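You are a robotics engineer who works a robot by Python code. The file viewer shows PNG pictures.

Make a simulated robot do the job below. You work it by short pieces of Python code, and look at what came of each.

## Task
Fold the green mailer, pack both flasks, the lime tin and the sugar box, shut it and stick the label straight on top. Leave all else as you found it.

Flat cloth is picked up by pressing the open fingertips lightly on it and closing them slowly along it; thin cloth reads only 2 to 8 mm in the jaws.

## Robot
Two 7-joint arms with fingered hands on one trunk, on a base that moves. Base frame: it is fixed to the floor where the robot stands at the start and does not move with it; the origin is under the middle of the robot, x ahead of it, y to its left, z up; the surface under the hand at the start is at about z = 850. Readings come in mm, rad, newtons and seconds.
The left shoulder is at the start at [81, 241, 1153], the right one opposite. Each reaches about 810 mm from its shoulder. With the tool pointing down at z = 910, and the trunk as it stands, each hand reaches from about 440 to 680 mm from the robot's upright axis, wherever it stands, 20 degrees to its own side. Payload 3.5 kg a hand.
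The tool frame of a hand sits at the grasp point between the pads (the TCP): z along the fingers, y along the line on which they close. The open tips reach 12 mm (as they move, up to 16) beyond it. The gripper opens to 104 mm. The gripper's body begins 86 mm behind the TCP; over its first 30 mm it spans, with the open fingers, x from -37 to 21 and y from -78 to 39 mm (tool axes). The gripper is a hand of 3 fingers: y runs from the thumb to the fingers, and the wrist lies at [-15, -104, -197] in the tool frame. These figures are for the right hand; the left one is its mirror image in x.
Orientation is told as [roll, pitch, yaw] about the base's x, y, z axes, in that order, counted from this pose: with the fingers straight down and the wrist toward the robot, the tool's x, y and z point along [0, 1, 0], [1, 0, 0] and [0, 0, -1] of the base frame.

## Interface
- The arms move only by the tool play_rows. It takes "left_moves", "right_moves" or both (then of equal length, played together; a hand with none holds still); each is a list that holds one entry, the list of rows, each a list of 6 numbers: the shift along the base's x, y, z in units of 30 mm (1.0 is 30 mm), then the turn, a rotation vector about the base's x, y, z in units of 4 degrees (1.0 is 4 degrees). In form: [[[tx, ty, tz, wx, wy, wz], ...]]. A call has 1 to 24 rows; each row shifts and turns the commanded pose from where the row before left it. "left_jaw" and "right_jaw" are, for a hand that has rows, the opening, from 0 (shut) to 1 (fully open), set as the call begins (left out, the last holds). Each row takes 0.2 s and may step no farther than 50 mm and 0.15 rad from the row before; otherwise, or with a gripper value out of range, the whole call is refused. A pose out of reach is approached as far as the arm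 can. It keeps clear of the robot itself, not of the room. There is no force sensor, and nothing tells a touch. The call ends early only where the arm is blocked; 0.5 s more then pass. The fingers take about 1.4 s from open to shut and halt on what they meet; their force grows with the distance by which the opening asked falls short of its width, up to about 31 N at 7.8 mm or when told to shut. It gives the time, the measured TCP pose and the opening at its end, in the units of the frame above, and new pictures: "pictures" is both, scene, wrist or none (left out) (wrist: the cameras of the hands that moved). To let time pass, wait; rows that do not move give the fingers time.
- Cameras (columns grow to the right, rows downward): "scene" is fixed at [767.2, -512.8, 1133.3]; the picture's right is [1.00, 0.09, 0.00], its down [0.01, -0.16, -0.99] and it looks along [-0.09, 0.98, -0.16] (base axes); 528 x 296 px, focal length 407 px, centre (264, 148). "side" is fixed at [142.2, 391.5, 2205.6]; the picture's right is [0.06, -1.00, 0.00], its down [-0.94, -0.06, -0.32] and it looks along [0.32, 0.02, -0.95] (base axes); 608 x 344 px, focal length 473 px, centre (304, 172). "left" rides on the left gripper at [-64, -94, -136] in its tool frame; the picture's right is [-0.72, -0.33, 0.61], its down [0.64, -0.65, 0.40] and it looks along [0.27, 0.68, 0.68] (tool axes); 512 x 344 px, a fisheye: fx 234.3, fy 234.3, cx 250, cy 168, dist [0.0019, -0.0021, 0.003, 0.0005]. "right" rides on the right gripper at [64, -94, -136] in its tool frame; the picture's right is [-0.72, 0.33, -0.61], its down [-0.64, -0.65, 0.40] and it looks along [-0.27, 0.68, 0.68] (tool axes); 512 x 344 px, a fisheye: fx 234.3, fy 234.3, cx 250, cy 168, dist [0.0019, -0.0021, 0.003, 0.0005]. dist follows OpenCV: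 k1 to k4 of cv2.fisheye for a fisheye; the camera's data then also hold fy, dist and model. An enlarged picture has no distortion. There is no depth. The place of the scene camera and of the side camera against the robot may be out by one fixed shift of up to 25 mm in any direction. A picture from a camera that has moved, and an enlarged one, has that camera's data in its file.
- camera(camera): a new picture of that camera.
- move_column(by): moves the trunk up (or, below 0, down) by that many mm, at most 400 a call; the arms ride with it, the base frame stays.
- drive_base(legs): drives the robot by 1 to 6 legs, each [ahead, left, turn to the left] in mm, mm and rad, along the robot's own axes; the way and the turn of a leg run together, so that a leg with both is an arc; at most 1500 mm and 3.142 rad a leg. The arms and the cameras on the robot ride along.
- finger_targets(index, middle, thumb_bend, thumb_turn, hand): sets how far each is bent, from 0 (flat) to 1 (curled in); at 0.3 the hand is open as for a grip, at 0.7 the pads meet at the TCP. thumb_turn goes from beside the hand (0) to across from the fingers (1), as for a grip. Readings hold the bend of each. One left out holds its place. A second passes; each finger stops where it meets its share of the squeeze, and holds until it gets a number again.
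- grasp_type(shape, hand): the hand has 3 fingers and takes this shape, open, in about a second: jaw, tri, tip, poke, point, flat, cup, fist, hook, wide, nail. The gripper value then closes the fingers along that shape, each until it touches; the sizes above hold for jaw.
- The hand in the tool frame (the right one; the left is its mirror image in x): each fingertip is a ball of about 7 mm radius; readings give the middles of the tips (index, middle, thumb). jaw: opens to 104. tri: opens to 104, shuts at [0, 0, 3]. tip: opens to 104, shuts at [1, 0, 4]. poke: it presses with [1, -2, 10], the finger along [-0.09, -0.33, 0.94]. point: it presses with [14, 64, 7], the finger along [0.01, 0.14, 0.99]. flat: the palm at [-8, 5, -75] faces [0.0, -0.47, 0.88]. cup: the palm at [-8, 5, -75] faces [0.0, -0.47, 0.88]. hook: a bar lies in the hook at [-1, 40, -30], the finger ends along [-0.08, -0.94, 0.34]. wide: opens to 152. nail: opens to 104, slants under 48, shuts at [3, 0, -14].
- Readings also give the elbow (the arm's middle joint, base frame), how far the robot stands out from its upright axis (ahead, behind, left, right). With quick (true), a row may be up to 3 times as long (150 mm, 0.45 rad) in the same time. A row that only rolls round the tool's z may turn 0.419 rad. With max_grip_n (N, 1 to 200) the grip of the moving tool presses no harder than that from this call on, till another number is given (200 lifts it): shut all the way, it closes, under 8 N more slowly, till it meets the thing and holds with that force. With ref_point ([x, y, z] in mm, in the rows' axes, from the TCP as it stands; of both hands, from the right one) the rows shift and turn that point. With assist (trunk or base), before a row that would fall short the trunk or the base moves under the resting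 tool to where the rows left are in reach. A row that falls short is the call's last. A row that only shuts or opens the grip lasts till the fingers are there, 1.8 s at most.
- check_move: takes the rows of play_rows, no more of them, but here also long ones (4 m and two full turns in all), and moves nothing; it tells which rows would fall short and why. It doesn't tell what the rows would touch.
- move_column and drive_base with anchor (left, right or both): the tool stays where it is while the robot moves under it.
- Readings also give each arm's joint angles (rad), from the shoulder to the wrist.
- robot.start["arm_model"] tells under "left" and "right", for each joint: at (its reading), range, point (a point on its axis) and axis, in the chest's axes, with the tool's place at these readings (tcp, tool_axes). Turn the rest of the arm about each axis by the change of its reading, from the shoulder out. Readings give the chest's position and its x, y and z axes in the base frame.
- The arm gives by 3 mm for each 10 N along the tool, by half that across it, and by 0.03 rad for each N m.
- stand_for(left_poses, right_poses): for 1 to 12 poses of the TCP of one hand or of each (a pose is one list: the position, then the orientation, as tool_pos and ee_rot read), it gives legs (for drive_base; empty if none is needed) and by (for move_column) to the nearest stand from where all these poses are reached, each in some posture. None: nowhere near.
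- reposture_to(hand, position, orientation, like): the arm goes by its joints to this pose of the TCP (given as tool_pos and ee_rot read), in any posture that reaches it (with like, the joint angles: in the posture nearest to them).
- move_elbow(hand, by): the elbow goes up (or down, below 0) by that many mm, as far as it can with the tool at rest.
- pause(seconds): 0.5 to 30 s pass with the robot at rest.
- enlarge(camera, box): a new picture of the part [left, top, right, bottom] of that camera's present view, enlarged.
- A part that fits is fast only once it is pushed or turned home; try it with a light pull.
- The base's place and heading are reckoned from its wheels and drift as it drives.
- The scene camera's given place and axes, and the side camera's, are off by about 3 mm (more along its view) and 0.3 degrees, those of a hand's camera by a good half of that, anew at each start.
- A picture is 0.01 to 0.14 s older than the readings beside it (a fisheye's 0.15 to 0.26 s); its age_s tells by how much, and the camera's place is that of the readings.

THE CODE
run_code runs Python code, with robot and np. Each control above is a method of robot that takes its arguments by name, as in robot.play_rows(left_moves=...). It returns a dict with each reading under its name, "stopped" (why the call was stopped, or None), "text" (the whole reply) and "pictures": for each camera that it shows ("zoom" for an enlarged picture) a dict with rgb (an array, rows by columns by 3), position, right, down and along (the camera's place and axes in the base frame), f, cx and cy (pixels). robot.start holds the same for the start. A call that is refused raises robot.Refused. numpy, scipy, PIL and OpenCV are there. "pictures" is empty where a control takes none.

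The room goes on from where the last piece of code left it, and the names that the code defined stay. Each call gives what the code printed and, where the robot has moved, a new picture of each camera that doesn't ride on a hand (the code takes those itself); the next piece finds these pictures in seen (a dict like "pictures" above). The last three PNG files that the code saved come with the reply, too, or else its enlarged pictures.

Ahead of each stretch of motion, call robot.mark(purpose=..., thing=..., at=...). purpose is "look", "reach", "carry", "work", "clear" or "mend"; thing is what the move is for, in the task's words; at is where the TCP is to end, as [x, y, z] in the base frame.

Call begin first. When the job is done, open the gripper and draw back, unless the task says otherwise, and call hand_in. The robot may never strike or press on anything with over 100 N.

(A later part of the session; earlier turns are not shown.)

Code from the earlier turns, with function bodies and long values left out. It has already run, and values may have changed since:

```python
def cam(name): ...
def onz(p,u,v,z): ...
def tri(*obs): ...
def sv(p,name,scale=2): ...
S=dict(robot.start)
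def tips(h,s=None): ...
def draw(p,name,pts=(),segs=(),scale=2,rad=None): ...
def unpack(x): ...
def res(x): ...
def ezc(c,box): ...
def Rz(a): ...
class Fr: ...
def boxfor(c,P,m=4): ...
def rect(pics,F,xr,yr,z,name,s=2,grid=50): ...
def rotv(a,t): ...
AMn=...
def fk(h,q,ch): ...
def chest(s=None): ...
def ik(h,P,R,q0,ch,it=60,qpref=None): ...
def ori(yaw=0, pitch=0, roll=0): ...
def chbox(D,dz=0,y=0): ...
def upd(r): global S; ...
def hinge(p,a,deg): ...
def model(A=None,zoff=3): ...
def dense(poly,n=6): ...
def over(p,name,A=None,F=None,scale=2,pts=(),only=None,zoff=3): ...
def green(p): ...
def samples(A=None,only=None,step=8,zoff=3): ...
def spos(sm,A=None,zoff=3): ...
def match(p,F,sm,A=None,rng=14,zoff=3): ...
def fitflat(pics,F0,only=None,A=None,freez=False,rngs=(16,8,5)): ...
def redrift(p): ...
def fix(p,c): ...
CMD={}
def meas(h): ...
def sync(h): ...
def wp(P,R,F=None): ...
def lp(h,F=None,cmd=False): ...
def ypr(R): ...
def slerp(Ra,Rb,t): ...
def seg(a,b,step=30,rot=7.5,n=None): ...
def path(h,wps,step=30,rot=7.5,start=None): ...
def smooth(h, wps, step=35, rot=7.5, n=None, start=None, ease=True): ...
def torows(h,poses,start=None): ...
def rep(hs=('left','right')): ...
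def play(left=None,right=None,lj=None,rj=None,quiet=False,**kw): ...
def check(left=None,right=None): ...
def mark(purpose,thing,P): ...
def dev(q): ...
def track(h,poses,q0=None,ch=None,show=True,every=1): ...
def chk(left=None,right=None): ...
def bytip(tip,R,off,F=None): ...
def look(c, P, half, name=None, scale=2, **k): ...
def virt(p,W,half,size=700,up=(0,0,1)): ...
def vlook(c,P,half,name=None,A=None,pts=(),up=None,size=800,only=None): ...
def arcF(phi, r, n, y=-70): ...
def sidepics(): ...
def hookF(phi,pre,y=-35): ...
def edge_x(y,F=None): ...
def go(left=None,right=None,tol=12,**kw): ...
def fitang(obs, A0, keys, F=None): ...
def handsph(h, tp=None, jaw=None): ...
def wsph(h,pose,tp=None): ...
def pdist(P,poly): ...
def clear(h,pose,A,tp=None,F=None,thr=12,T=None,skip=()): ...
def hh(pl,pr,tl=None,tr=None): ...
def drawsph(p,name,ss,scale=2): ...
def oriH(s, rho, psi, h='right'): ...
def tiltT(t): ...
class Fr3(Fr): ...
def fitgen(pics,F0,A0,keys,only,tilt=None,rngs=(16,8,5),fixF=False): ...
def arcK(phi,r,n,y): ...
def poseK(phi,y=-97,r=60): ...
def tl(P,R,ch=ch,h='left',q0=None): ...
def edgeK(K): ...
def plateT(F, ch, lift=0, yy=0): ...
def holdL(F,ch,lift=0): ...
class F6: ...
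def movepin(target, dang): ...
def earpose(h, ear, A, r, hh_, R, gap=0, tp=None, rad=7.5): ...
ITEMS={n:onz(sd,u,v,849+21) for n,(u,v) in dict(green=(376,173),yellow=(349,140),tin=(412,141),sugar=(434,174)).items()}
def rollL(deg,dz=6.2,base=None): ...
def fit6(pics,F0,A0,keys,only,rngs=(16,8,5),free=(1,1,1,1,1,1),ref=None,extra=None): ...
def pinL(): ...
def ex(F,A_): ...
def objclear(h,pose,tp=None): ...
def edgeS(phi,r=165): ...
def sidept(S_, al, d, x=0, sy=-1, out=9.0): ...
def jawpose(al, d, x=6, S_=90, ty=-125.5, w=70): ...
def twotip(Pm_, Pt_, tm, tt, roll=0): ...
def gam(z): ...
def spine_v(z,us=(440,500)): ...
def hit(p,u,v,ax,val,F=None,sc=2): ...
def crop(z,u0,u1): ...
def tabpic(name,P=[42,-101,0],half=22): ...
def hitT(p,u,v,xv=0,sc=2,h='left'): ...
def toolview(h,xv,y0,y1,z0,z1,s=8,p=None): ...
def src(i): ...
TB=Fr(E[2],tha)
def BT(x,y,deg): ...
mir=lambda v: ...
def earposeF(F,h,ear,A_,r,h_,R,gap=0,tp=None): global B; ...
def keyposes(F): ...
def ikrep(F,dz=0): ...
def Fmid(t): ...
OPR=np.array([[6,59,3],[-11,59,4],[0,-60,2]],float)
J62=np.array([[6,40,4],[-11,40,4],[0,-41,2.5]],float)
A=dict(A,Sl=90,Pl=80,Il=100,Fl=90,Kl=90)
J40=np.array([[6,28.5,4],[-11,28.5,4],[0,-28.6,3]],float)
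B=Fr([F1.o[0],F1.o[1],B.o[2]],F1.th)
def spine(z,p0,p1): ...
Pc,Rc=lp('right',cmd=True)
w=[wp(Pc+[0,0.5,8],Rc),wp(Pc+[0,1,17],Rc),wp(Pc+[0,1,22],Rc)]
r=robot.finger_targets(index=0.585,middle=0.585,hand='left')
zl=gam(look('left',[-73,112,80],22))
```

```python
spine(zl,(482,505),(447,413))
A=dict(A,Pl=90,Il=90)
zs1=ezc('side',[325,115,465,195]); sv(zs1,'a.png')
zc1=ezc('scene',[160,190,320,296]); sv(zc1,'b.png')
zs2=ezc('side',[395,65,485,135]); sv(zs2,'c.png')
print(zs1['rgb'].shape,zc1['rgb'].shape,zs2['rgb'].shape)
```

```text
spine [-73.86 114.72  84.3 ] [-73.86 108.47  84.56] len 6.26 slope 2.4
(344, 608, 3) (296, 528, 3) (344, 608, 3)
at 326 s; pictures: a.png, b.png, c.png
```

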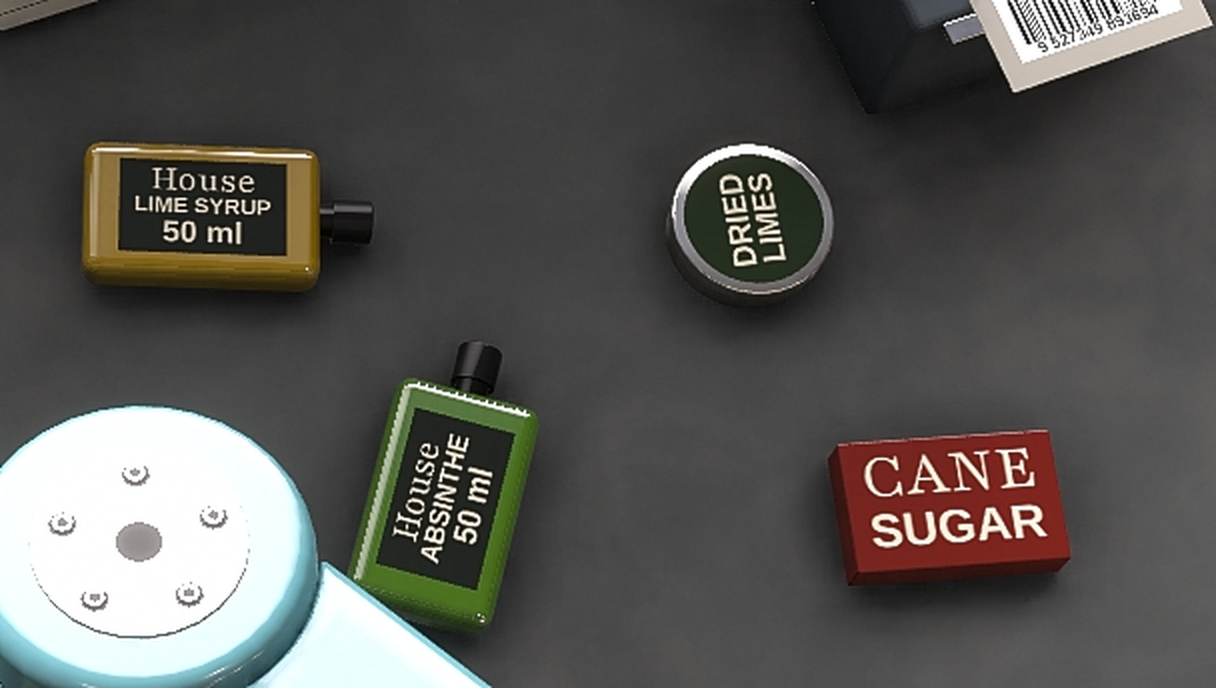

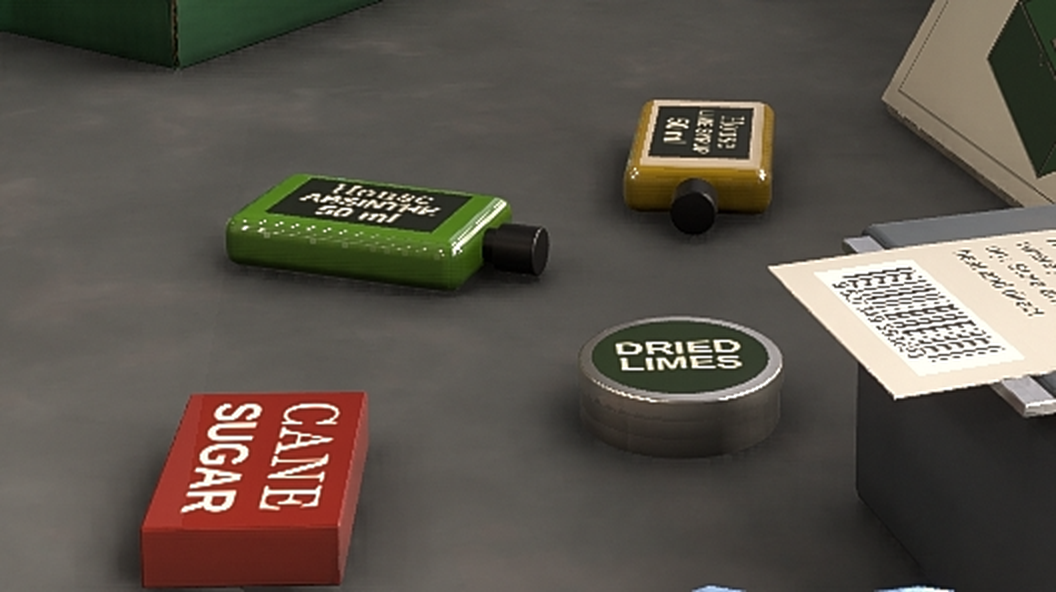

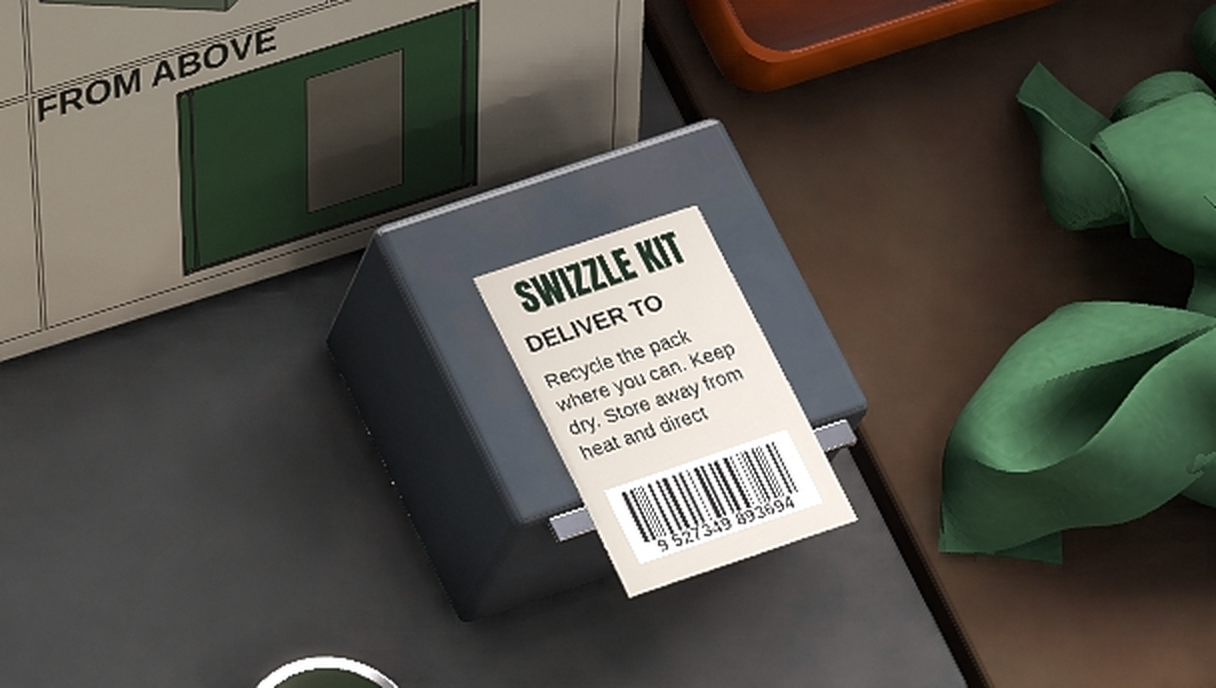

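```python
import inspect
rep()
print(B.o,B.th,TB.o,TB.th)
print(A)
print(ITEMS)
p=cam('side'); sv(p,'a.png') if False else None
```

```text
left pos [-36.4 114.5  18.4] ypr [-84.5   0.2   0.3] meas-cmd [ 2.6 -1.7 -0.1] 0.4 w 17.8 q [ 0.36  0.56 -0.69  2.18  0.73 -1.3  -0.15] elb [-116.  474.  135.]
right pos [ 50.1 140.1 100. ] ypr [83.5 -9.2 -6.1] meas-cmd [ 1.5 -0.8 -0.5] 0.2 w 41.7 q [ 1.44 -0.05 -1.51  1.3   1.48 -1.11 -0.57] elb [-149. -139.  318.]
[429.729 522.013 849.   ] 1.0665814978898283 [205.746 649.174 849.   ] 0.3860714813353703
{'F': 84.5, 'K': 84.5, 'L': 1, 'T': 0, 'Fl': 90, 'Fr': 90, 'Kr': 90, 'Sr': 90, 'Pr': 90, 'Ir': 90, 'Kl': 90, 'Sl': 90, 'Pl': 90, 'Il': 90}
{'green': array([623.306, 198.259, 870.   ]), 'yellow': array([725.224, 281.802, 870.   ]), 'tin': array([733.311,  89.268, 870.   ]), 'sugar': array([630.376,  25.256, 870.   ])}
at 326 s; pictures: none, as the robot has not moved
```

```python
sv(cam('side'),'a.png'); sv(cam('scene'),'b.png')
```

```text
at 326 s; pictures: a.png, b.png
```

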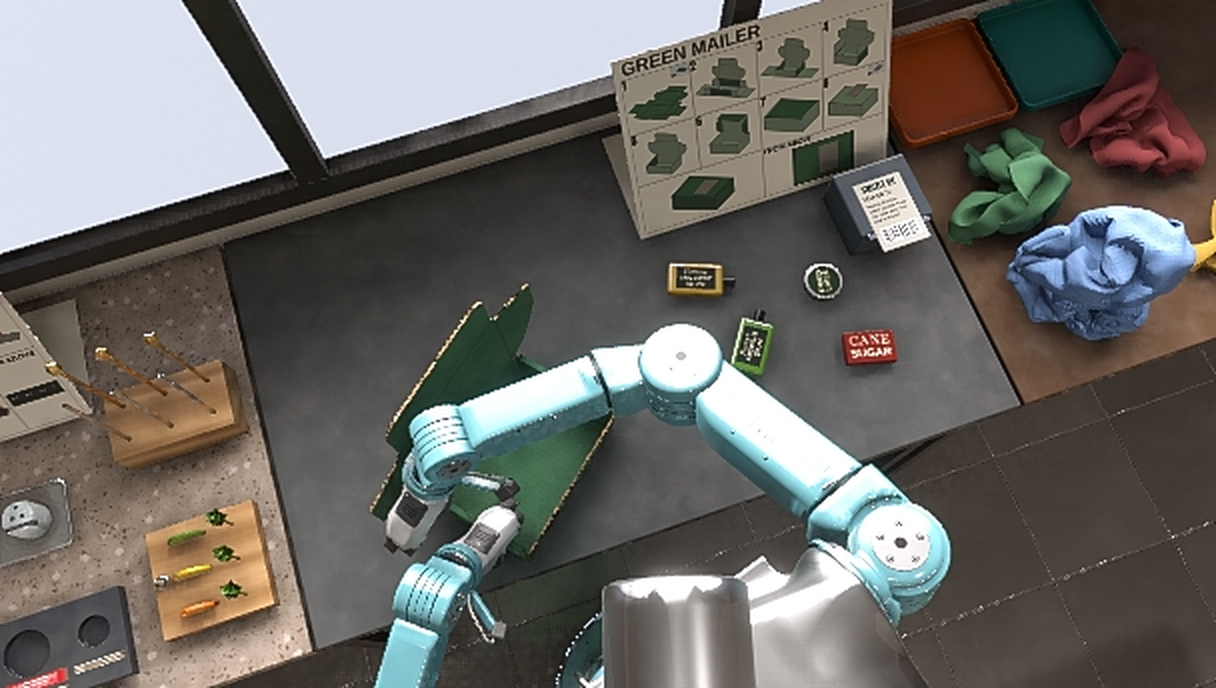

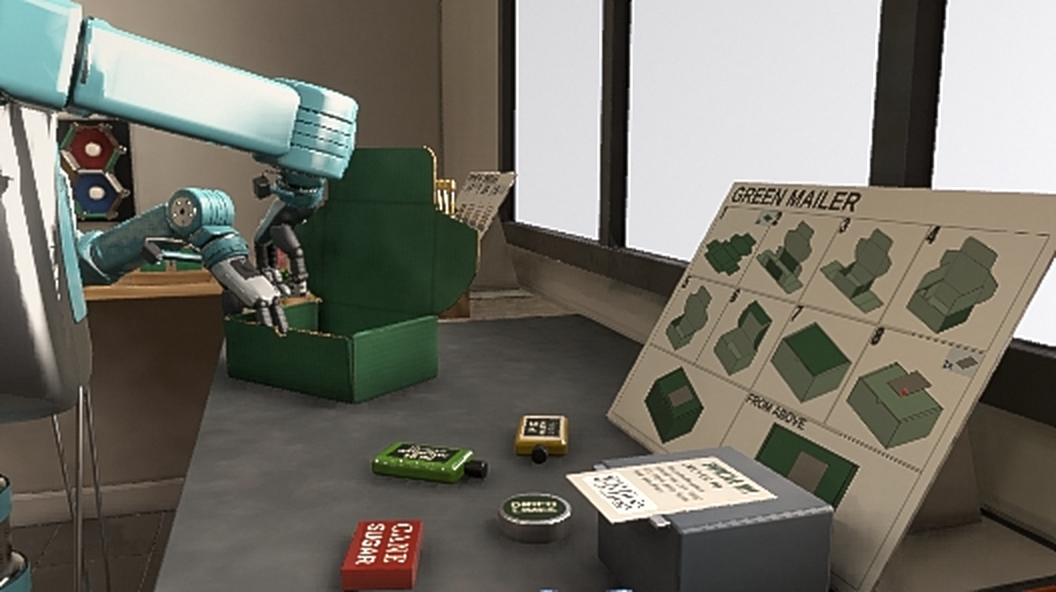

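```python
zb=ezc('side',[300,0,460,125]); sv(zb,'a.png')
zb2=ezc('scene',[300,80,528,296]); sv(zb2,'b.png')
sv(zs1,'c.png')
```

```text
at 326 s; pictures: a.png, b.png, c.png
```

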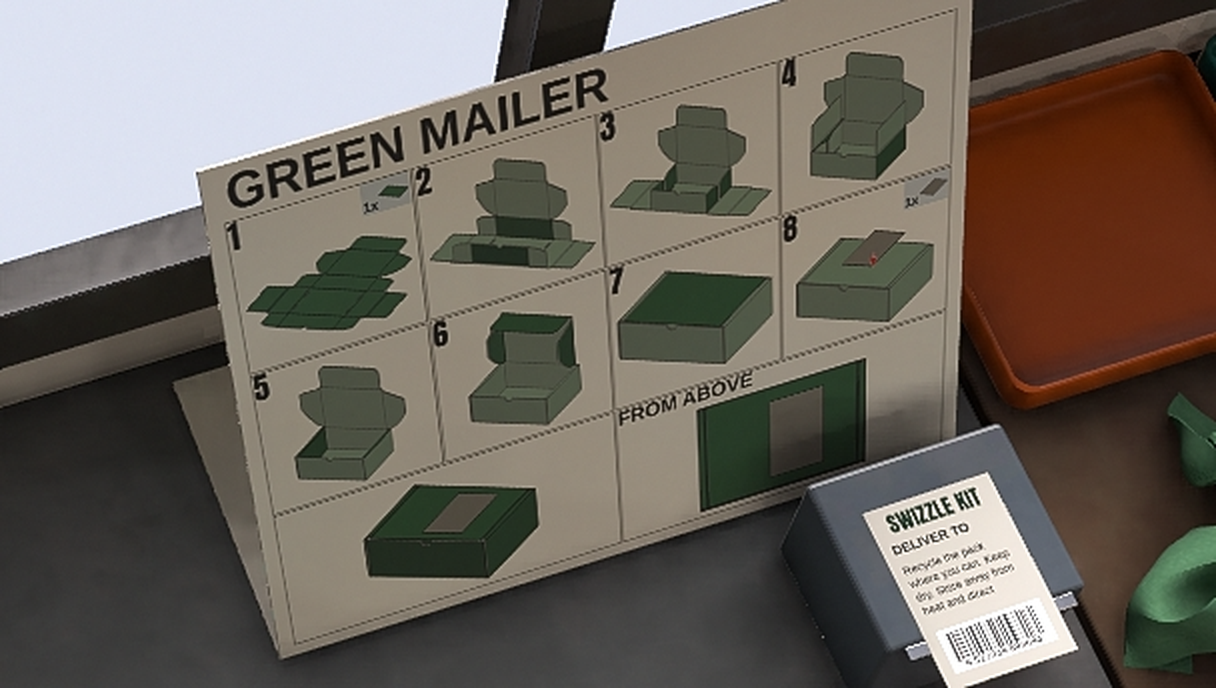

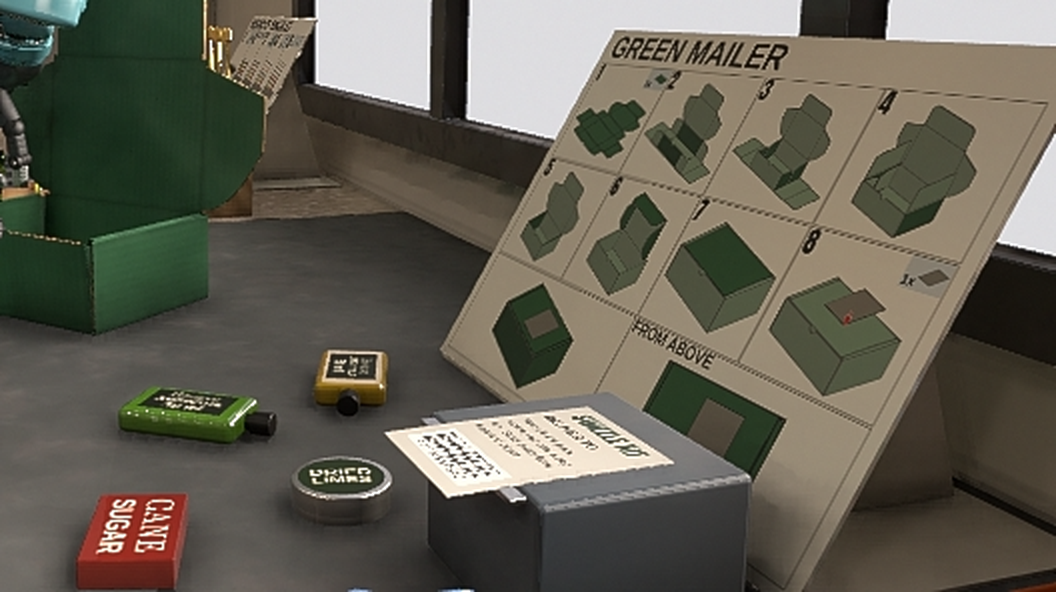

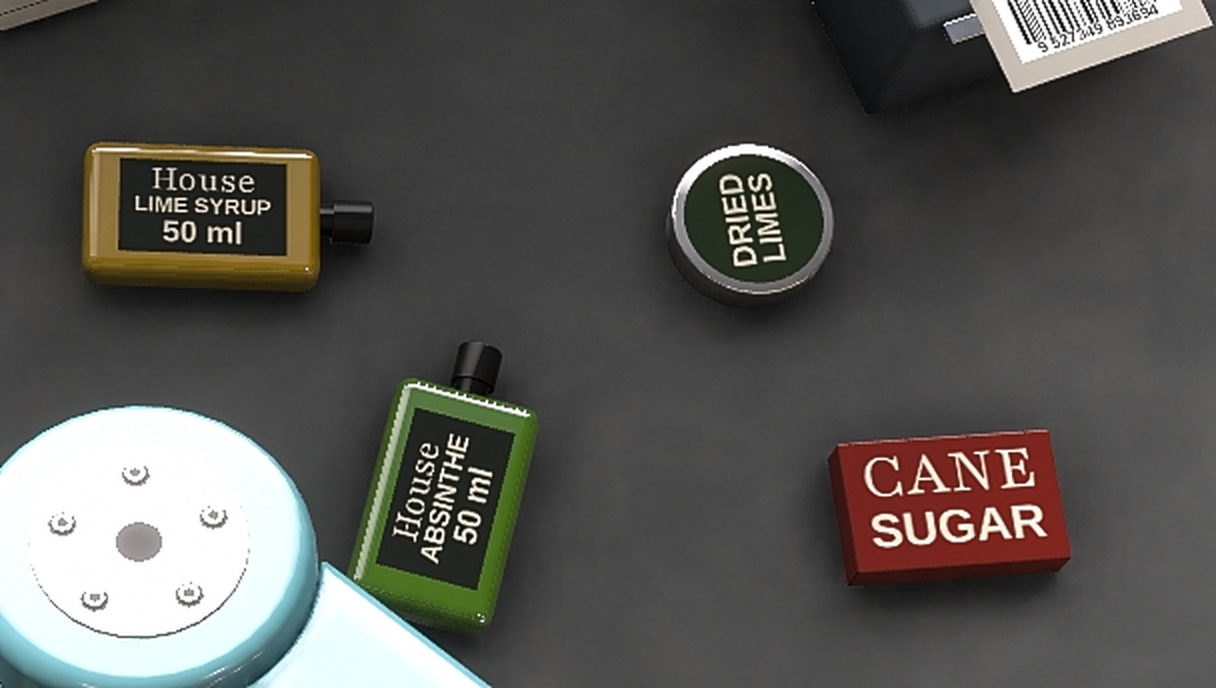

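```python
def O(p,uv,z): return onz(p,uv[0]/2,uv[1]/2,z)
for nm,a,b in [('sugar',(838,443),(192,393)),('sugar',(1047,430),(143,529)),('sugar',(1070,557),(143,529)),('tin',(752,218),(681,358))]:
    pass
for z in (869,871):
    print('sugar side',[O(zs1,u,z).round(1) for u in [(838,443),(1047,430),(1070,557),(858,572)]])
    print('sugar scene',[O(zc1,u,z).round(1) for u in [(192,393),(368,393),(340,527),(143,529)]])
print('bottom',O(zc1,(143,586),849),O(zc1,(340,584),849), O(zs1,(848,586),849), O(zs1,(1058,572),849),O(zs1,(829,458),849))
sv(zc1,'a.png')
```

```text
sugar side [array([652.4,  60.9, 869. ]), array([661.5, -12.2, 869. ]), array([615.1, -18.4, 869. ]), array([605.3,  55. , 869. ])]
sugar scene [array([608.7,  47.8, 869. ]), array([655.7,  52.4, 869. ]), array([665. , -20.5, 869. ]), array([618.8, -25.9, 869. ])]
sugar side [array([651.6,  61.4, 871. ]), array([660.8, -11.6, 871. ]), array([614.5, -17.8, 871. ]), array([604.7,  55.5, 871. ])]
sugar scene [array([610. ,  43.6, 871. ]), array([656.7,  48.1, 871. ]), array([665.9, -24.3, 871. ]), array([620.1, -29.6, 871. ])]
bottom [615.096 -16.344 849.   ] [662.352 -10.898 849.   ] [606.653  53.687 849.   ] [616.168 -20.016 849.   ] [653.934  59.338 849.   ]
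at 326 s; pictures: a.png
```

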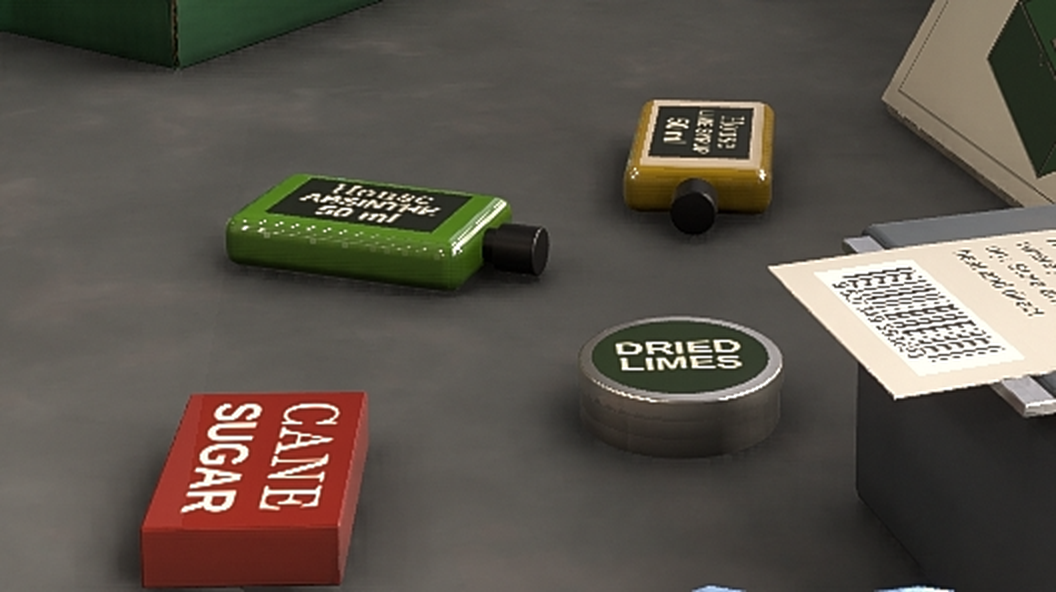

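```python
def T2(a,b,p=zs1,q=zc1): 
    X,e=tri((p,a[0]/2,a[1]/2),(q,b[0]/2,b[1]/2)); return X.round(1),e
cs=[T2(a,b) for a,b in [((838,443),(368,393)),((1047,430),(340,527)),((1070,557),(143,529)),((858,572),(192,393))]]
for c in cs: print(c)
print('tin',T2((752,218),(681,358)))
# label centres on the flasks
print('yel label',[T2(a,b) for a,b in [((121,158),(756,106)),((287,163),(752,158)),((285,256),(648,158)),((119,249),(659,106))]])
print('grn label',[T2(a,b) for a,b in [((413,406),(490,199)),((516,433),(430,232)),((475,590),(268,211)),((375,563),(313,181))]])
print('grn label alt',[T2(a,b) for a,b in [((413,406),(482,197)),((516,433),(432,232))]])
print('caps',T2((374,223),(692,213)),T2((481,346),(541,251)))
```

```text
(array([653.9,  60.1, 865.3]), [0.1, 0.1])
(array([663.1, -13.3, 865.1]), [0.1, 0.1])
(array([616.5, -19.4, 865.4]), [0.1, 0.1])
(array([606.5,  54.3, 865.9]), [0.1, 0.1])
tin (array([737.2,  89.1, 866.2]), [0.1, 0.1])
yel label [(array([746.9, 315. , 868.2]), [0.7, 0.7]), (array([748.5, 255.5, 868.1]), [0.6, 0.6]), (array([712.2, 255.3, 867.2]), [0.0, 0.0]), (array([710.9, 314.3, 867.7]), [0.2, 0.2])]
grn label [(array([660.8, 209.5, 866. ]), [2.3, 2.3]), (array([649.6, 173.2, 868.5]), [0.1, 0.1]), (array([592. , 187.3, 868. ]), [0.7, 0.7]), (array([599.4, 221.5, 866.7]), [0.1, 0.1])]
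grn label alt [(array([659.2, 209.4, 867.1]), [1.1, 1.1]), (array([649.9, 173.2, 868.4]), [0.2, 0.2])]
caps (array([730.2, 222.9, 859.4]), [0.1, 0.1]) (array([684.5, 184.1, 859.3]), [0.6, 0.6])
at 326 s; pictures: none, as the robot has not moved
```

```python
print(OPR,J40,J62)
def rect(c,th,l,w,z,l2=None):
    u=np.array([np.cos(th),np.sin(th),0]);v=np.array([-u[1],u[0],0]);c=np.array([c[0],c[1],z]);a=-l/2;b=l/2
    if l2 is not None: a,b=l,l2
    return np.array([c+u*a-v*w/2,c+u*b-v*w/2,c+u*b+v*w/2,c+u*a+v*w/2,c+u*a-v*w/2])
IT={'sugar':dict(c=np.array([635.0,20.4]),th=np.radians(-82.5),l=74.3,w=47.4,h=16.5),
    'tin':dict(c=np.array([737.2,89.1]),th=0,l=58,w=58,h=17.2),
    'yellow':dict(c=np.array([729.3,283.0]),th=np.radians(-88.7),l=82,w=48,h=18.5),
    'green':dict(c=np.array([626.5,197.5]),th=np.radians(-13.3),l=82,w=48,h=18.5)}
def outl(n,it=None):
    it=it or IT[n];z0=it.get('z',849)
    if n=='tin':
        a=np.linspace(0,2*np.pi,40);return [np.c_[it['c'][0]+29*np.cos(a),it['c'][1]+29*np.sin(a),np.full(40,z0+it['h']-1.5)]]
    if n=='sugar': return [rect(it['c'],it['th'],it['l'],it['w'],z0+it['h'])]
    return [rect(it['c'],it['th'],it['l'],it['w'],z0+9.5),rect(it['c'],it['th'],41,15,z0+9.5,60)]
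sg=sum([outl(n) for n in IT],[])
draw(zs1,'a.png',segs=sg);draw(zc1,'b.png',segs=sg)
```

```text
[[  6.  59.   3.]
 [-11.  59.   4.]
 [  0. -60.   2.]] [[  6.   28.5   4. ]
 [-11.   28.5   4. ]
 [  0.  -28.6   3. ]] [[  6.   40.    4. ]
 [-11.   40.    4. ]
 [  0.  -41.    2.5]]
at 326 s; pictures: a.png, b.png
```

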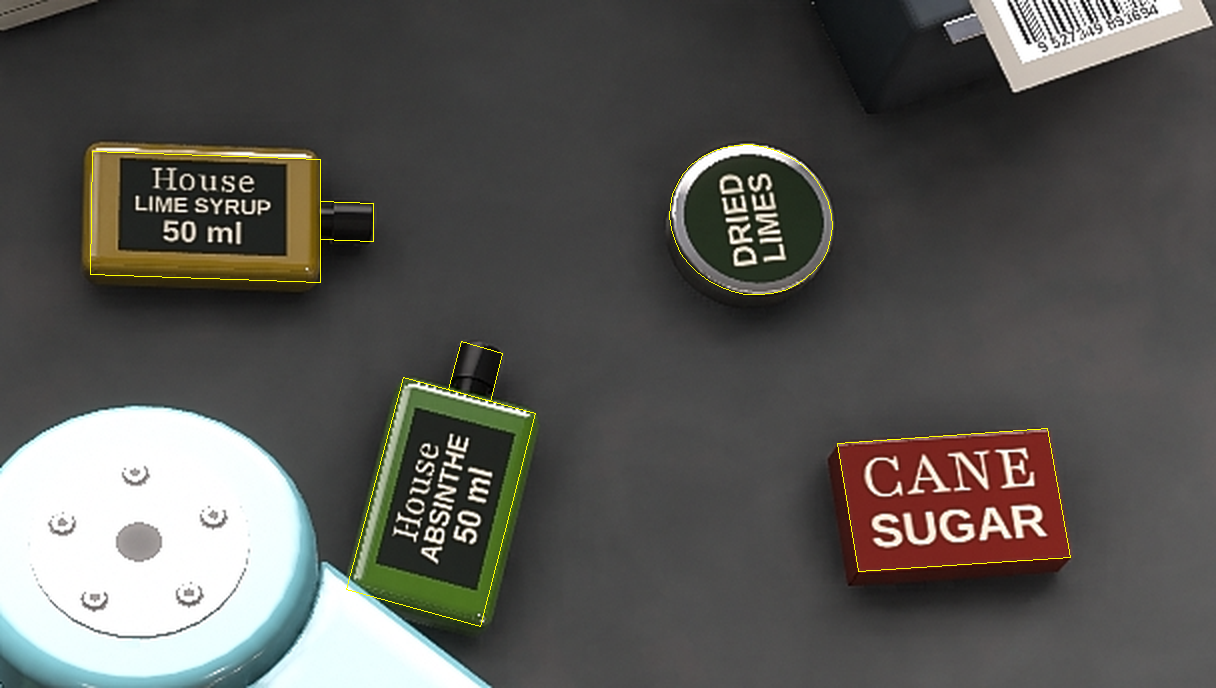

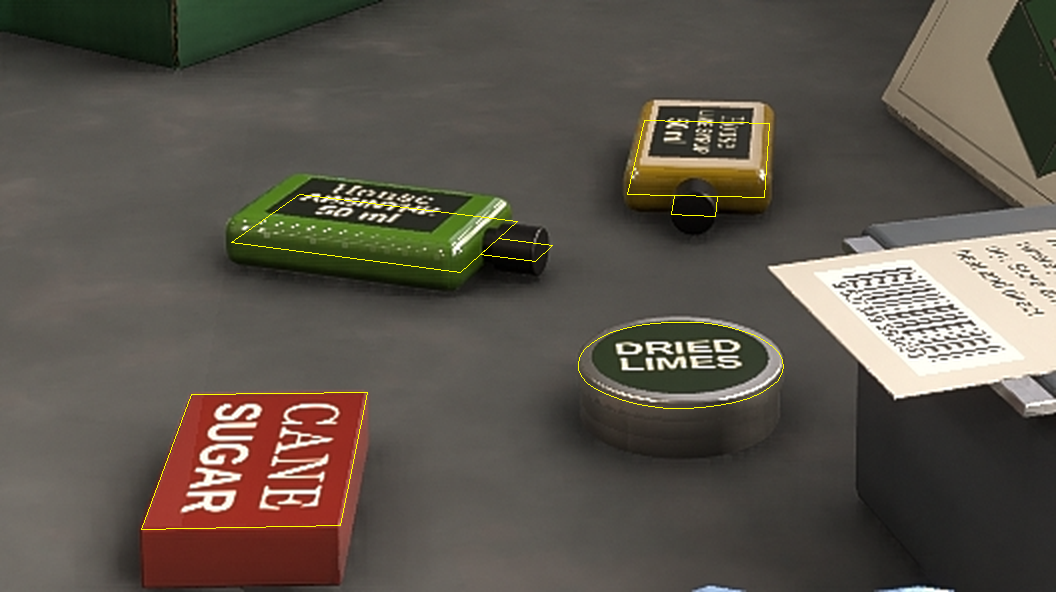

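```python
IT['yellow'].update(c=np.array([729.3,284.5]),w=51,l=84);IT['green'].update(c=np.array([625.6,197.6]),w=51,l=84)
def JT(w): return np.array([[6,w/2+7.3,4.5],[-11,w/2+7.3,4.5],[0,-w/2-7.8,3]])
HS={w:handsph('right',JT(w)) for w in (57,61,68,84)}
def sdbox(P,c,th,a,b,w):
    u=np.array([np.cos(th),np.sin(th)]);v=np.array([-u[1],u[0]]);d=P[:,:2]-c
    q=np.c_[abs(d@u-(a+b)/2)-(b-a)/2,abs(d@v)-w/2]
    return np.linalg.norm(np.maximum(q,0),axis=1)+np.minimum(q.max(1),0)
def sd(kind,P,c,th):
    if kind=='tin': return np.linalg.norm(P[:,:2]-c,axis=1)-29
    if kind[0]=='s': return sdbox(P,c,th,-37.2,37.2,47.4)
    return np.minimum(sdbox(P,c,th,-42,42,51),sdbox(P,c,th,42,62,16))
def bpts(kind,c,th):
    if kind=='tin':
        a=np.linspace(0,2*np.pi,16,endpoint=False);return c+29*np.c_[np.cos(a),np.sin(a)]
    def rp(a,b,w,n): 
        t=np.linspace(a,b,n);return np.r_[np.c_[t,t*0+w/2],np.c_[t,t*0-w/2],[[a,0],[b,0]]]
    q=rp(-37.2,37.2,47.4,5) if kind[0]=='s' else np.r_[rp(-41,41,50,5),rp(50,62,16,2)]
    return c+q@np.array([[np.cos(th),np.sin(th)],[-np.sin(th),np.cos(th)]])
OPW={'f+':61,'f-':61,'tin':68,'sw':57,'sl':84}
def itemth(kind,yaw): # heading of the item's long axis for a hand yaw
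    return {'f+':yaw+np.pi/2,'f-':yaw-np.pi/2,'tin':0,'sw':yaw+np.pi/2,'sl':yaw}[kind]
def margins(kinds,X):
    X=X.reshape(-1,3);ms=[]
    for i,(k,(x,y,yw)) in enumerate(zip(kinds,X)):
        c=np.array([x,y]);th=itemth(k,np.radians(yw));bp=bpts(k,c,th)
        ms+=[bp[:,0].min()+66,73-bp[:,0].max(),98-abs(bp[:,1]).max()]
        h=HS[OPW[k]];P=np.array([x,y,17.])+h[:,:3]@ori(yw).T;r=h[:,3]
        lo=P[:,2]-r<85
        ms+=[(108.3-abs(P[lo,1])-r[lo]).min(),(73.5+0.09*P[lo,2]+P[lo,0]-r[lo]).min(),(73.5+0.085*P[:,2]-P[:,0]-r).min()]
        low=P[:,2]-r<24
        for j in range(i):
            c2=X[j,:2];t2=itemth(kinds[j],np.radians(X[j,2]))
            ms+=[min(sd(kinds[j],bp,c2,t2).min(),sd(k,bpts(kinds[j],c2,t2),c,th).min()),(sd(kinds[j],P[low],c2,t2)-r[low]).min()]
    return np.array(ms)
from scipy.optimize import minimize
import itertools,time
rng=np.random.default_rng(0);res=[];t0=time.time()
def tryk(kinds):
    x0=np.c_[rng.uniform(-35,35,4),rng.uniform(-60,60,4),rng.uniform(-20,100,4)].ravel()
    r=minimize(lambda z:-z[-1],np.r_[x0,-20],jac=lambda z:np.r_[np.zeros(12),-1],constraints=[dict(type='ineq',fun=lambda z:margins(kinds,z[:-1])-z[-1])],bounds=[(-50,50),(-80,80),(-30,110)]*4+[(-50,20)],method='SLSQP',options=dict(maxiter=60,eps=1e-2))
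    return margins(kinds,r.x[:-1]).min(),kinds,r.x[:-1].reshape(4,3).round(0)
while time.time()-t0<45:
    ks=[rng.choice(['f+','f-']),rng.choice(['f+','f-']),'tin',rng.choice(['sw','sl'])];ks=[str(k) for k in rng.permutation(ks)]
    res.append(tryk(ks))
res.sort(key=lambda r:-r[0]);print(len(res))
for r in res[:10]: print(round(r[0],1),r[1],r[2].tolist())
```

```text
6
-19.3 ['f+', 'tin', 'sl', 'f+'] [[28.0, 3.0, 64.0], [-5.0, 37.0, 92.0], [18.0, -8.0, -9.0], [-3.0, 36.0, 68.0]]
-19.8 ['sl', 'tin', 'f-', 'f+'] [[20.0, 54.0, 74.0], [-14.0, -16.0, 33.0], [13.0, -48.0, 94.0], [-28.0, 5.0, 33.0]]
-20.4 ['tin', 'f-', 'sl', 'f-'] [[-35.0, 27.0, -20.0], [24.0, 4.0, 90.0], [28.0, 49.0, -16.0], [6.0, 41.0, 60.0]]
-21.3 ['f-', 'sl', 'tin', 'f-'] [[6.0, 48.0, 35.0], [9.0, 58.0, 27.0], [-12.0, -16.0, 21.0], [-0.0, 0.0, 31.0]]
-25.5 ['tin', 'f-', 'f+', 'sw'] [[-29.0, 45.0, 34.0], [23.0, -56.0, 79.0], [19.0, -18.0, 7.0], [-17.0, -42.0, -16.0]]
-25.9 ['f-', 'f+', 'sw', 'tin'] [[-23.0, -3.0, 94.0], [8.0, 11.0, 104.0], [-34.0, 14.0, 65.0], [-28.0, -1.0, 21.0]]
at 326 s; pictures: none, as the robot has not moved
```

```python
def keys(w):
    h=handsph('right',JT(w));sel=[]
    P=h[:,:3]@ori(0).T
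    # tips, knuckles, wrist, camera
    tp=JT(w)@ori(0).T;out=[[*tp[0],8.5],[*tp[1],8.5],[*tp[2],9.5]]
    lo=(P[:,2]+17-h[:,3]<85)
    for m in((P[:,0]>0)&(P[:,1]>0),(P[:,0]>0)&(P[:,1]<0),(P[:,0]<0)):
        ii=np.where(lo&m)[0];i=ii[np.argmax(abs(P[ii,0])+h[ii,3])];out.append([*P[i],h[i,3]])
    out.append([*(np.array([-15,-104,-197])@ori(0).T),55]);out.append([*(np.array([64,-94,-136])@ori(0).T),21])
    o=np.array(out);o[:,2]+=17;return o
KS={w:keys(w) for w in HS};print(KS[61].round(0))
LOC={k:bpts(k,np.zeros(2),0) for k in OPW}
def rot2(q,th): c,s=np.cos(th)[:,None],np.sin(th)[:,None];return np.stack([c*q[...,0]-s*q[...,1],s*q[...,0]+c*q[...,1]],-1)
def sdl(kind,q):
    def bx(a,b,w):
        x=abs(q[...,0]-(a+b)/2)-(b-a)/2;y=abs(q[...,1])-w/2;return np.hypot(np.maximum(x,0),np.maximum(y,0))+np.minimum(np.maximum(x,y),0)
    if kind=='tin': return np.hypot(q[...,0],q[...,1])-29
    return bx(-37.2,37.2,47.4) if kind[0]=='s' else np.minimum(bx(-42,42,51),bx(42,62,16))
def mv(kinds,X):
    ms=[];C=X[:,:,:2];Y=np.radians(X[:,:,2]);TH=[itemth(k,Y[:,i])+0*Y[:,i] for i,k in enumerate(kinds)];BP=[]
    for i,k in enumerate(kinds):
        bp=C[:,i,None]+rot2(LOC[k][None],TH[i]);BP.append(bp);h=KS[OPW[k]];P=C[:,i,None]+rot2(h[None,:,:2],Y[:,i]);r=h[:,3];z=h[:,2]
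        ms+=[bp[...,0].min(1)+68,75-bp[...,0].max(1),101-abs(bp[...,1]).max(1),(108.3-abs(P[:,:6,1])-r[:6]).min(1),(73.5+.09*z[:6]+P[:,:6,0]-r[:6]).min(1),(73.5+.085*z-P[...,0]-r).min(1)]
        for j in range(i):
            ms+=[np.minimum(sdl(kinds[j],rot2(bp-C[:,j,None],-TH[j])).min(1),sdl(k,rot2(BP[j]-C[:,i,None],-TH[i])).min(1))+2,(sdl(kinds[j],rot2(P[:,:3]-C[:,j,None],-TH[j]))-r[:3]).min(1)]
    return np.array(ms).T
def score(kinds,X): m=mv(kinds,X);return -np.log(np.exp(-m/3).sum(1))*3
def anneal(kinds,N=150,it=260):
    n=len(kinds);X=np.stack([rng.uniform(-40,40,(N,n)),rng.uniform(-65,65,(N,n)),rng.uniform(-25,110,(N,n))],-1);s=score(kinds,X)
    for t in range(it):
        sg=25*(0.03)**(t/it);Z=X+rng.normal(size=X.shape)*sg*[1,1,1.5]*(rng.random((N,n,1))<0.45);Z[...,2]=np.clip(Z[...,2],-30,115);s2=score(kinds,Z);k=s2>s-sg*0.05*rng.random(N);X[k]=Z[k];s[k]=s2[k]
        if t%40==39: o=np.argsort(-s);X[o[-N//3:]]=X[o[:N//3]];s[o[-N//3:]]=s[o[:N//3]]
    i=s.argmax();return mv(kinds,X[i:i+1]).min(),kinds,X[i].round(0)
res=[];t0=time.time()
while time.time()-t0<50:
    ks=[rng.choice(['f+','f-']),rng.choice(['f+','f-']),'tin',rng.choice(['sw','sl'])];ks=[str(k) for k in rng.permutation(ks)]
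    res.append(anneal(ks))
res.sort(key=lambda r:-r[0]);print(len(res))
for r in res[:10]: print(round(r[0],1),r[1],r[2].tolist())
```

```text
[[  38.    6.   12.    8.]
 [  38.  -11.   12.    8.]
 [ -38.    0.   14.   10.]
 [  43.   10.   55.   10.]
 [  50.  -11.   54.   10.]
 [ -46.    2.   68.   13.]
 [-104.  -15.  214.   55.]
 [ -94.   64.  153.   21.]]
21
1.0 ['sl', 'tin', 'f-', 'f+'] [[-31.0, -40.0, 85.0], [35.0, -37.0, 74.0], [8.0, 48.0, 54.0], [8.0, 48.0, 55.0]]
1.0 ['f-', 'sl', 'f+', 'tin'] [[-8.0, -47.0, 55.0], [5.0, 69.0, -3.0], [-8.0, -47.0, 56.0], [17.0, 8.0, -27.0]]
0.9 ['tin', 'sw', 'f-', 'f+'] [[41.0, -31.0, 75.0], [-28.0, -37.0, 90.0], [-9.0, 49.0, 50.0], [-8.0, 50.0, 50.0]]
0.9 ['f-', 'f+', 'tin', 'sl'] [[15.0, -30.0, -15.0], [15.0, -30.0, -14.0], [18.0, 66.0, -19.0], [-40.0, 5.0, 89.0]]
0.9 ['f+', 'tin', 'f-', 'sw'] [[17.0, 50.0, 48.0], [-36.0, -12.0, 109.0], [17.0, 50.0, 46.0], [20.0, -51.0, 57.0]]
0.8 ['tin', 'sw', 'f+', 'f-'] [[40.0, 46.0, 76.0], [-26.0, 42.0, 91.0], [5.0, -39.0, 91.0], [5.0, -39.0, 91.0]]
0.7 ['f+', 'f-', 'tin', 'sl'] [[-1.0, -43.0, 79.0], [-1.0, -43.0, 79.0], [6.0, 15.0, -3.0], [-3.0, 71.0, 1.0]]
0.6 ['sl', 'tin', 'f-', 'f+'] [[-7.0, -73.0, -1.0], [-18.0, 71.0, -20.0], [13.0, 0.0, 59.0], [13.0, 0.0, 59.0]]
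0.5 ['f-', 'sl', 'f+', 'tin'] [[-2.0, -47.0, 53.0], [36.0, 37.0, 78.0], [-3.0, -47.0, 54.0], [-23.0, 47.0, 73.0]]
0.4 ['sw', 'f+', 'f-', 'tin'] [[24.0, 21.0, 68.0], [-6.0, -51.0, 54.0], [-7.0, -51.0, 55.0], [-36.0, 49.0, 59.0]]
at 326 s; pictures: none, as the robot has not moved
```

```python
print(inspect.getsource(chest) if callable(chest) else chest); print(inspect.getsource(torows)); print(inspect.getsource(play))
print({h:AMn[h]['rng'].round(2).tolist() for h in AMn})
XH,ZH=84.5,82.
def lidax(e):
    e=np.radians(e);return np.array([-np.cos(e),0,np.sin(e)]),np.array([-np.sin(e),0,-np.cos(e)])
def lidpt(e,a,y=0,off=0):
    u,n=lidax(e);return np.array([XH,y,ZH])+a*u+off*n
def flappose(s,e,ph,phh,a=105,w=57,psi=0,F=None,inw=0,dz=0):
    u,n=lidax(e);Y=np.array([0,s,0.]);p=np.radians(ph);q=np.radians(phh)
    P=lidpt(e,a)+Y*(105+w*np.cos(p)-inw)+n*w*np.sin(p)+[0,0,dz]
    ty=Y*np.sin(q)-n*np.cos(q);tz=-(Y*np.cos(q)+n*np.sin(q));k=np.radians(psi);tz=tz*np.cos(k)-u*np.sin(k)
    return wp(P,np.c_[np.cross(ty,tz),ty,tz],F)
print([k for k in S.keys()])
```

```text
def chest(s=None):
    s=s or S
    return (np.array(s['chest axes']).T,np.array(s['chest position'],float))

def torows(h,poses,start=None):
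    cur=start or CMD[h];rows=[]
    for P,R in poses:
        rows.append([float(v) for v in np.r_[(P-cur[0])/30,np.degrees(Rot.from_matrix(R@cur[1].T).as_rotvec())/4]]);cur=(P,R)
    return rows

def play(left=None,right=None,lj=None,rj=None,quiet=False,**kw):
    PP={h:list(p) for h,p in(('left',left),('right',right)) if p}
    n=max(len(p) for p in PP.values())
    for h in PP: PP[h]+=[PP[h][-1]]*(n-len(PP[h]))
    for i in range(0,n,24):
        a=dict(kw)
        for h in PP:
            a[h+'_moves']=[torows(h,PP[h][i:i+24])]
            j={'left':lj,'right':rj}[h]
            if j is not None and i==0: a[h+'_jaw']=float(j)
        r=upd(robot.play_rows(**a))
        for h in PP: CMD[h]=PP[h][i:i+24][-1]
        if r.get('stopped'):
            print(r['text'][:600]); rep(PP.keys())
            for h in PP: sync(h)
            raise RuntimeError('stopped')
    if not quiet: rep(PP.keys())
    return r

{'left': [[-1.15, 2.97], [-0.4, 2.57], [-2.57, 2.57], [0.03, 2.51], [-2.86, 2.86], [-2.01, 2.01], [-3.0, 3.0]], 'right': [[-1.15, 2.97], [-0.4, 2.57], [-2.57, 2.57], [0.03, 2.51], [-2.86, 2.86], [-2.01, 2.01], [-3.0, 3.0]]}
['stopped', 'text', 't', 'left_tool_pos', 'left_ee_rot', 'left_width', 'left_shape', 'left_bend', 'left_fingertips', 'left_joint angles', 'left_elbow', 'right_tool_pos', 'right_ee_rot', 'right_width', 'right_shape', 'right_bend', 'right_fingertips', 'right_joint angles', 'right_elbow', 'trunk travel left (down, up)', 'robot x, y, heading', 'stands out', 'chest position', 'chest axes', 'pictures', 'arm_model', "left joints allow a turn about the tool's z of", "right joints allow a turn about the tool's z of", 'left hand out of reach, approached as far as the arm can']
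at 326 s; pictures: none, as the robot has not moved
```

```python
def chz(dz=0):
    R,p=chest();return (R,p+[0,0,dz])
def trace(h,poses,q0=None,dz=0,pr=True):
    q=np.array(S[h+'_joint angles'] if q0 is None else q0,float);ch=chz(dz);out=[]
    for P,R in poses:
        q,ep,er,pts=ik(h,P,R,q,ch,it=50);rg=AMn[h]['rng'];mg=np.minimum(q-rg[:,0],rg[:,1]-q)
        out.append((ep,np.degrees(er),mg.min(),int(mg.argmin()),q.copy(),pts[3].copy()))
    return out
def flapseq(s,F,psi0=40,phh=65,e1=42,psi1=None):
    ks=[(94,0,0,psi0),(88,45,35,psi0),(88,93,phh,psi0)]
    o=[flappose(s,e,ph,q,psi=p,F=F) for e,ph,q,p in ks]
    for e in(65,e1): o.append(flappose(s,e,90,phh,psi=psi0,F=F))
    return o
qn={'right':np.array([0.6,0.5,-0.5,1.6,0.5,-0.6,0.]),'left':np.array([0.6,0.5,-0.5,1.6,0.5,-0.6,0.])}
for bx in(210,250):
  for dz in(-100,0,120):
    for psi in(25,45):
        F=BT(bx,-170-(250-bx)*0.294,16.4);o=trace('right',flapseq(-1,F,psi),qn['right'],dz)
        print(bx,dz,psi,[(round(a),round(b),round(c,2),d) for a,b,c,d,_,_ in o])
F=BT(250,-170,16.4)
for psi in(25,45):
    o=trace('right',flapseq(-1,F,psi),qn['right'],0)
    for x,p in zip(o,flapseq(-1,F,psi)): print(x[4].round(2),F.l(x[5]).round(0),F.l(p[0]).round(0),F.l(p[0]+p[1]@[-15,-104,-197]).round(0))
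```

```text
210 -100 25 [(0, 0, np.float64(0.77), 5), (0, 0, np.float64(0.18), 3), (0, 0, np.float64(0.2), 3), (0, 0, np.float64(0.23), 3), (5, 7, np.float64(0.02), 6)]
210 -100 45 [(0, 0, np.float64(0.47), 5), (0, 0, np.float64(0.25), 3), (0, 0, np.float64(0.02), 5), (0, 0, np.float64(0.15), 3), (0, 0, np.float64(0.38), 3)]
210 0 25 [(0, 0, np.float64(0.93), 1), (0, 0, np.float64(0.29), 3), (0, 0, np.float64(0.23), 1), (0, 0, np.float64(0.29), 1), (17, 25, np.float64(0.02), 6)]
210 0 45 [(0, 0, np.float64(0.68), 5), (0, 0, np.float64(0.28), 3), (0, 0, np.float64(0.19), 5), (0, 0, np.float64(0.34), 3), (0, 0, np.float64(0.06), 6)]
210 120 25 [(0, 0, np.float64(0.88), 1), (0, 0, np.float64(0.59), 3), (0, 0, np.float64(0.08), 1), (9, 14, np.float64(0.02), 6), (34, 52, np.float64(0.02), 6)]
210 120 45 [(0, 0, np.float64(0.84), 1), (0, 0, np.float64(0.49), 3), (0, 0, np.float64(0.2), 1), (0, 0, np.float64(0.3), 1), (15, 23, np.float64(0.02), 6)]
250 -100 25 [(0, 0, np.float64(0.79), 5), (0, 0, np.float64(0.34), 3), (0, 0, np.float64(0.33), 5), (0, 0, np.float64(0.35), 3), (7, 10, np.float64(0.02), 6)]
250 -100 45 [(0, 0, np.float64(0.54), 5), (0, 0, np.float64(0.39), 5), (0, 0, np.float64(0.02), 5), (0, 0, np.float64(0.28), 3), (0, 0, np.float64(0.42), 6)]
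250 0 25 [(0, 0, np.float64(0.87), 1), (0, 0, np.float64(0.45), 3), (0, 0, np.float64(0.25), 1), (0, 0, np.float64(0.29), 1), (19, 29, np.float64(0.02), 6)]
250 0 45 [(0, 0, np.float64(0.73), 5), (0, 0, np.float64(0.45), 3), (0, 0, np.float64(0.25), 5), (0, 0, np.float64(0.46), 3), (0, 0, np.float64(0.05), 6)]
250 120 25 [(0, 0, np.float64(0.81), 1), (0, 0, np.float64(0.65), 1), (0, 0, np.float64(0.08), 1), (10, 15, np.float64(0.02), 6), (37, 57, np.float64(0.02), 6)]
250 120 45 [(0, 0, np.float64(0.79), 1), (0, 0, np.float64(0.65), 3), (0, 0, np.float64(0.22), 1), (0, 0, np.float64(0.31), 1), (16, 25, np.float64(0.02), 6)]
[ 0.8   0.47 -0.27  1.31  1.41 -1.05  0.49] [-278. -365.  194.] [  92. -162.  187.] [  -7. -347.  263.]
[ 0.34  0.36 -0.25  2.06  0.25 -0.92  1.5 ] [-379. -335.  115.] [  41. -145.  186.] [-153. -237.  248.]
[ 0.25 -0.15 -0.44  2.06 -0.77 -1.16  1.85] [-406. -179.   95.] [  24. -102.  185.] [-190.  -86.  247.]
[-0.04 -0.11 -0.41  1.91 -1.52 -0.61  2.66] [-491. -190.   86.] [ -12. -105.  153.] [-233.  -89.  127.]
[ 0.49  0.35 -1.28  1.41 -1.59 -1.54  2.98] [-357. -311.  116.] [ -32. -105.  110.] [-225.  -89.   -1.]
[ 0.89  0.42 -0.28  1.4   1.04 -1.28  0.56] [-256. -350.  208.] [  92. -162.  187.] [  -3. -312.  322.]
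[ 0.57  0.38 -0.38  2.06  0.21 -1.37  1.43] [-322. -337.  144.] [  41. -145.  186.] [-135. -208.  308.]
[ 0.6   0.03 -0.62  2.   -0.51 -1.75  1.8 ] [-310. -228.  130.] [  24. -102.  185.] [-160.  -71.  307.]
[ 0.28  0.19 -0.77  2.05 -0.94 -1.34  2.22] [-400. -272.   94.] [ -12. -105.  153.] [-229.  -74.  194.]
[ 0.16  0.22 -0.84  1.7  -1.59 -1.17  2.96] [-437. -279.   88.] [ -32. -105.  110.] [-248.  -74.   62.]
at 326 s; pictures: none, as the robot has not moved
```

```python
B0=B;B1=BT(240,-173,16.4)
WF=Fr([0,0,849],0)
def wpw(x,y,z,yaw,pitch=0,roll=0): return wp([x,y,z],ori(yaw,pitch,roll),WF)
r1=smooth('right',[wp([46,103,120],ori(80,-5,-4)),wp([22,20,135],ori(66,0,0)),wp([-5,-75,140],ori(52,0,0))],step=32)
for p in r1: print(B.l(p[0]).round(0),clear('right',p,A,J40,thr=15),hh(CMD['left'],p,None,J40))
g=IT['green'];gy=np.degrees(g['th'])+90
gc=g['c']+2*np.array([np.cos(g['th']),np.sin(g['th'])])
r2=smooth('right',[wpw(575,330,135,92),wpw(gc[0],gc[1],75,gy)],start=r1[-1],step=30)
Pl,Rl=lp('left',cmd=True)
def Bt(t): return Fr(B0.o+(B1.o-B0.o)*t,B0.th+(B1.th-B0.th)*t)
n=9;ts=(1-np.cos(np.pi*np.arange(1,n+1)/n))/2
l2=[wp(Pl,Rl,Bt(t)) for t in ts]
print(len(r1),len(r2),np.degrees(B1.th-B0.th))
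for p,t in zip(r2,list(ts)+[1]*9): print(WF.l(p[0]).round(0),clear('right',p,A,J62,F=Bt(t),thr=25))
print(chk([CMD['left']]*len(r1)+l2,r1+r2))
```

```text
[ 48. 124. 111.] {'T': (13, (-15, -98, -190)), 'Dl': (13, (-11, 32, -5))} 16
[ 45.  98. 121.] {'Dl': (15, (-11, 45, -35))} 29
[ 39.  72. 128.] {} 41
[ 30.  45. 132.] {} 42
[ 22.  18. 135.] {} 51
[ 14.  -9. 137.] {} 68
[  6. -36. 139.] {} 89
[ -2. -63. 140.] {} 113
[ -5. -75. 140.] {} 124
9 13 -22.59035186494823
[503. 465. 140.] {}
[517. 441. 140.] {}
[531. 417. 139.] {}
[544. 393. 138.] {}
[556. 370. 137.] {}
[567. 346. 136.] {}
[578. 323. 134.] {}
[588. 300. 129.] {}
[598. 276. 121.] {}
[607. 253. 110.] {}
[616. 230.  96.] {}
[624. 207.  82.] {}
[628. 197.  75.] {}
every row is in reach
at 326 s; pictures: scene, side
```

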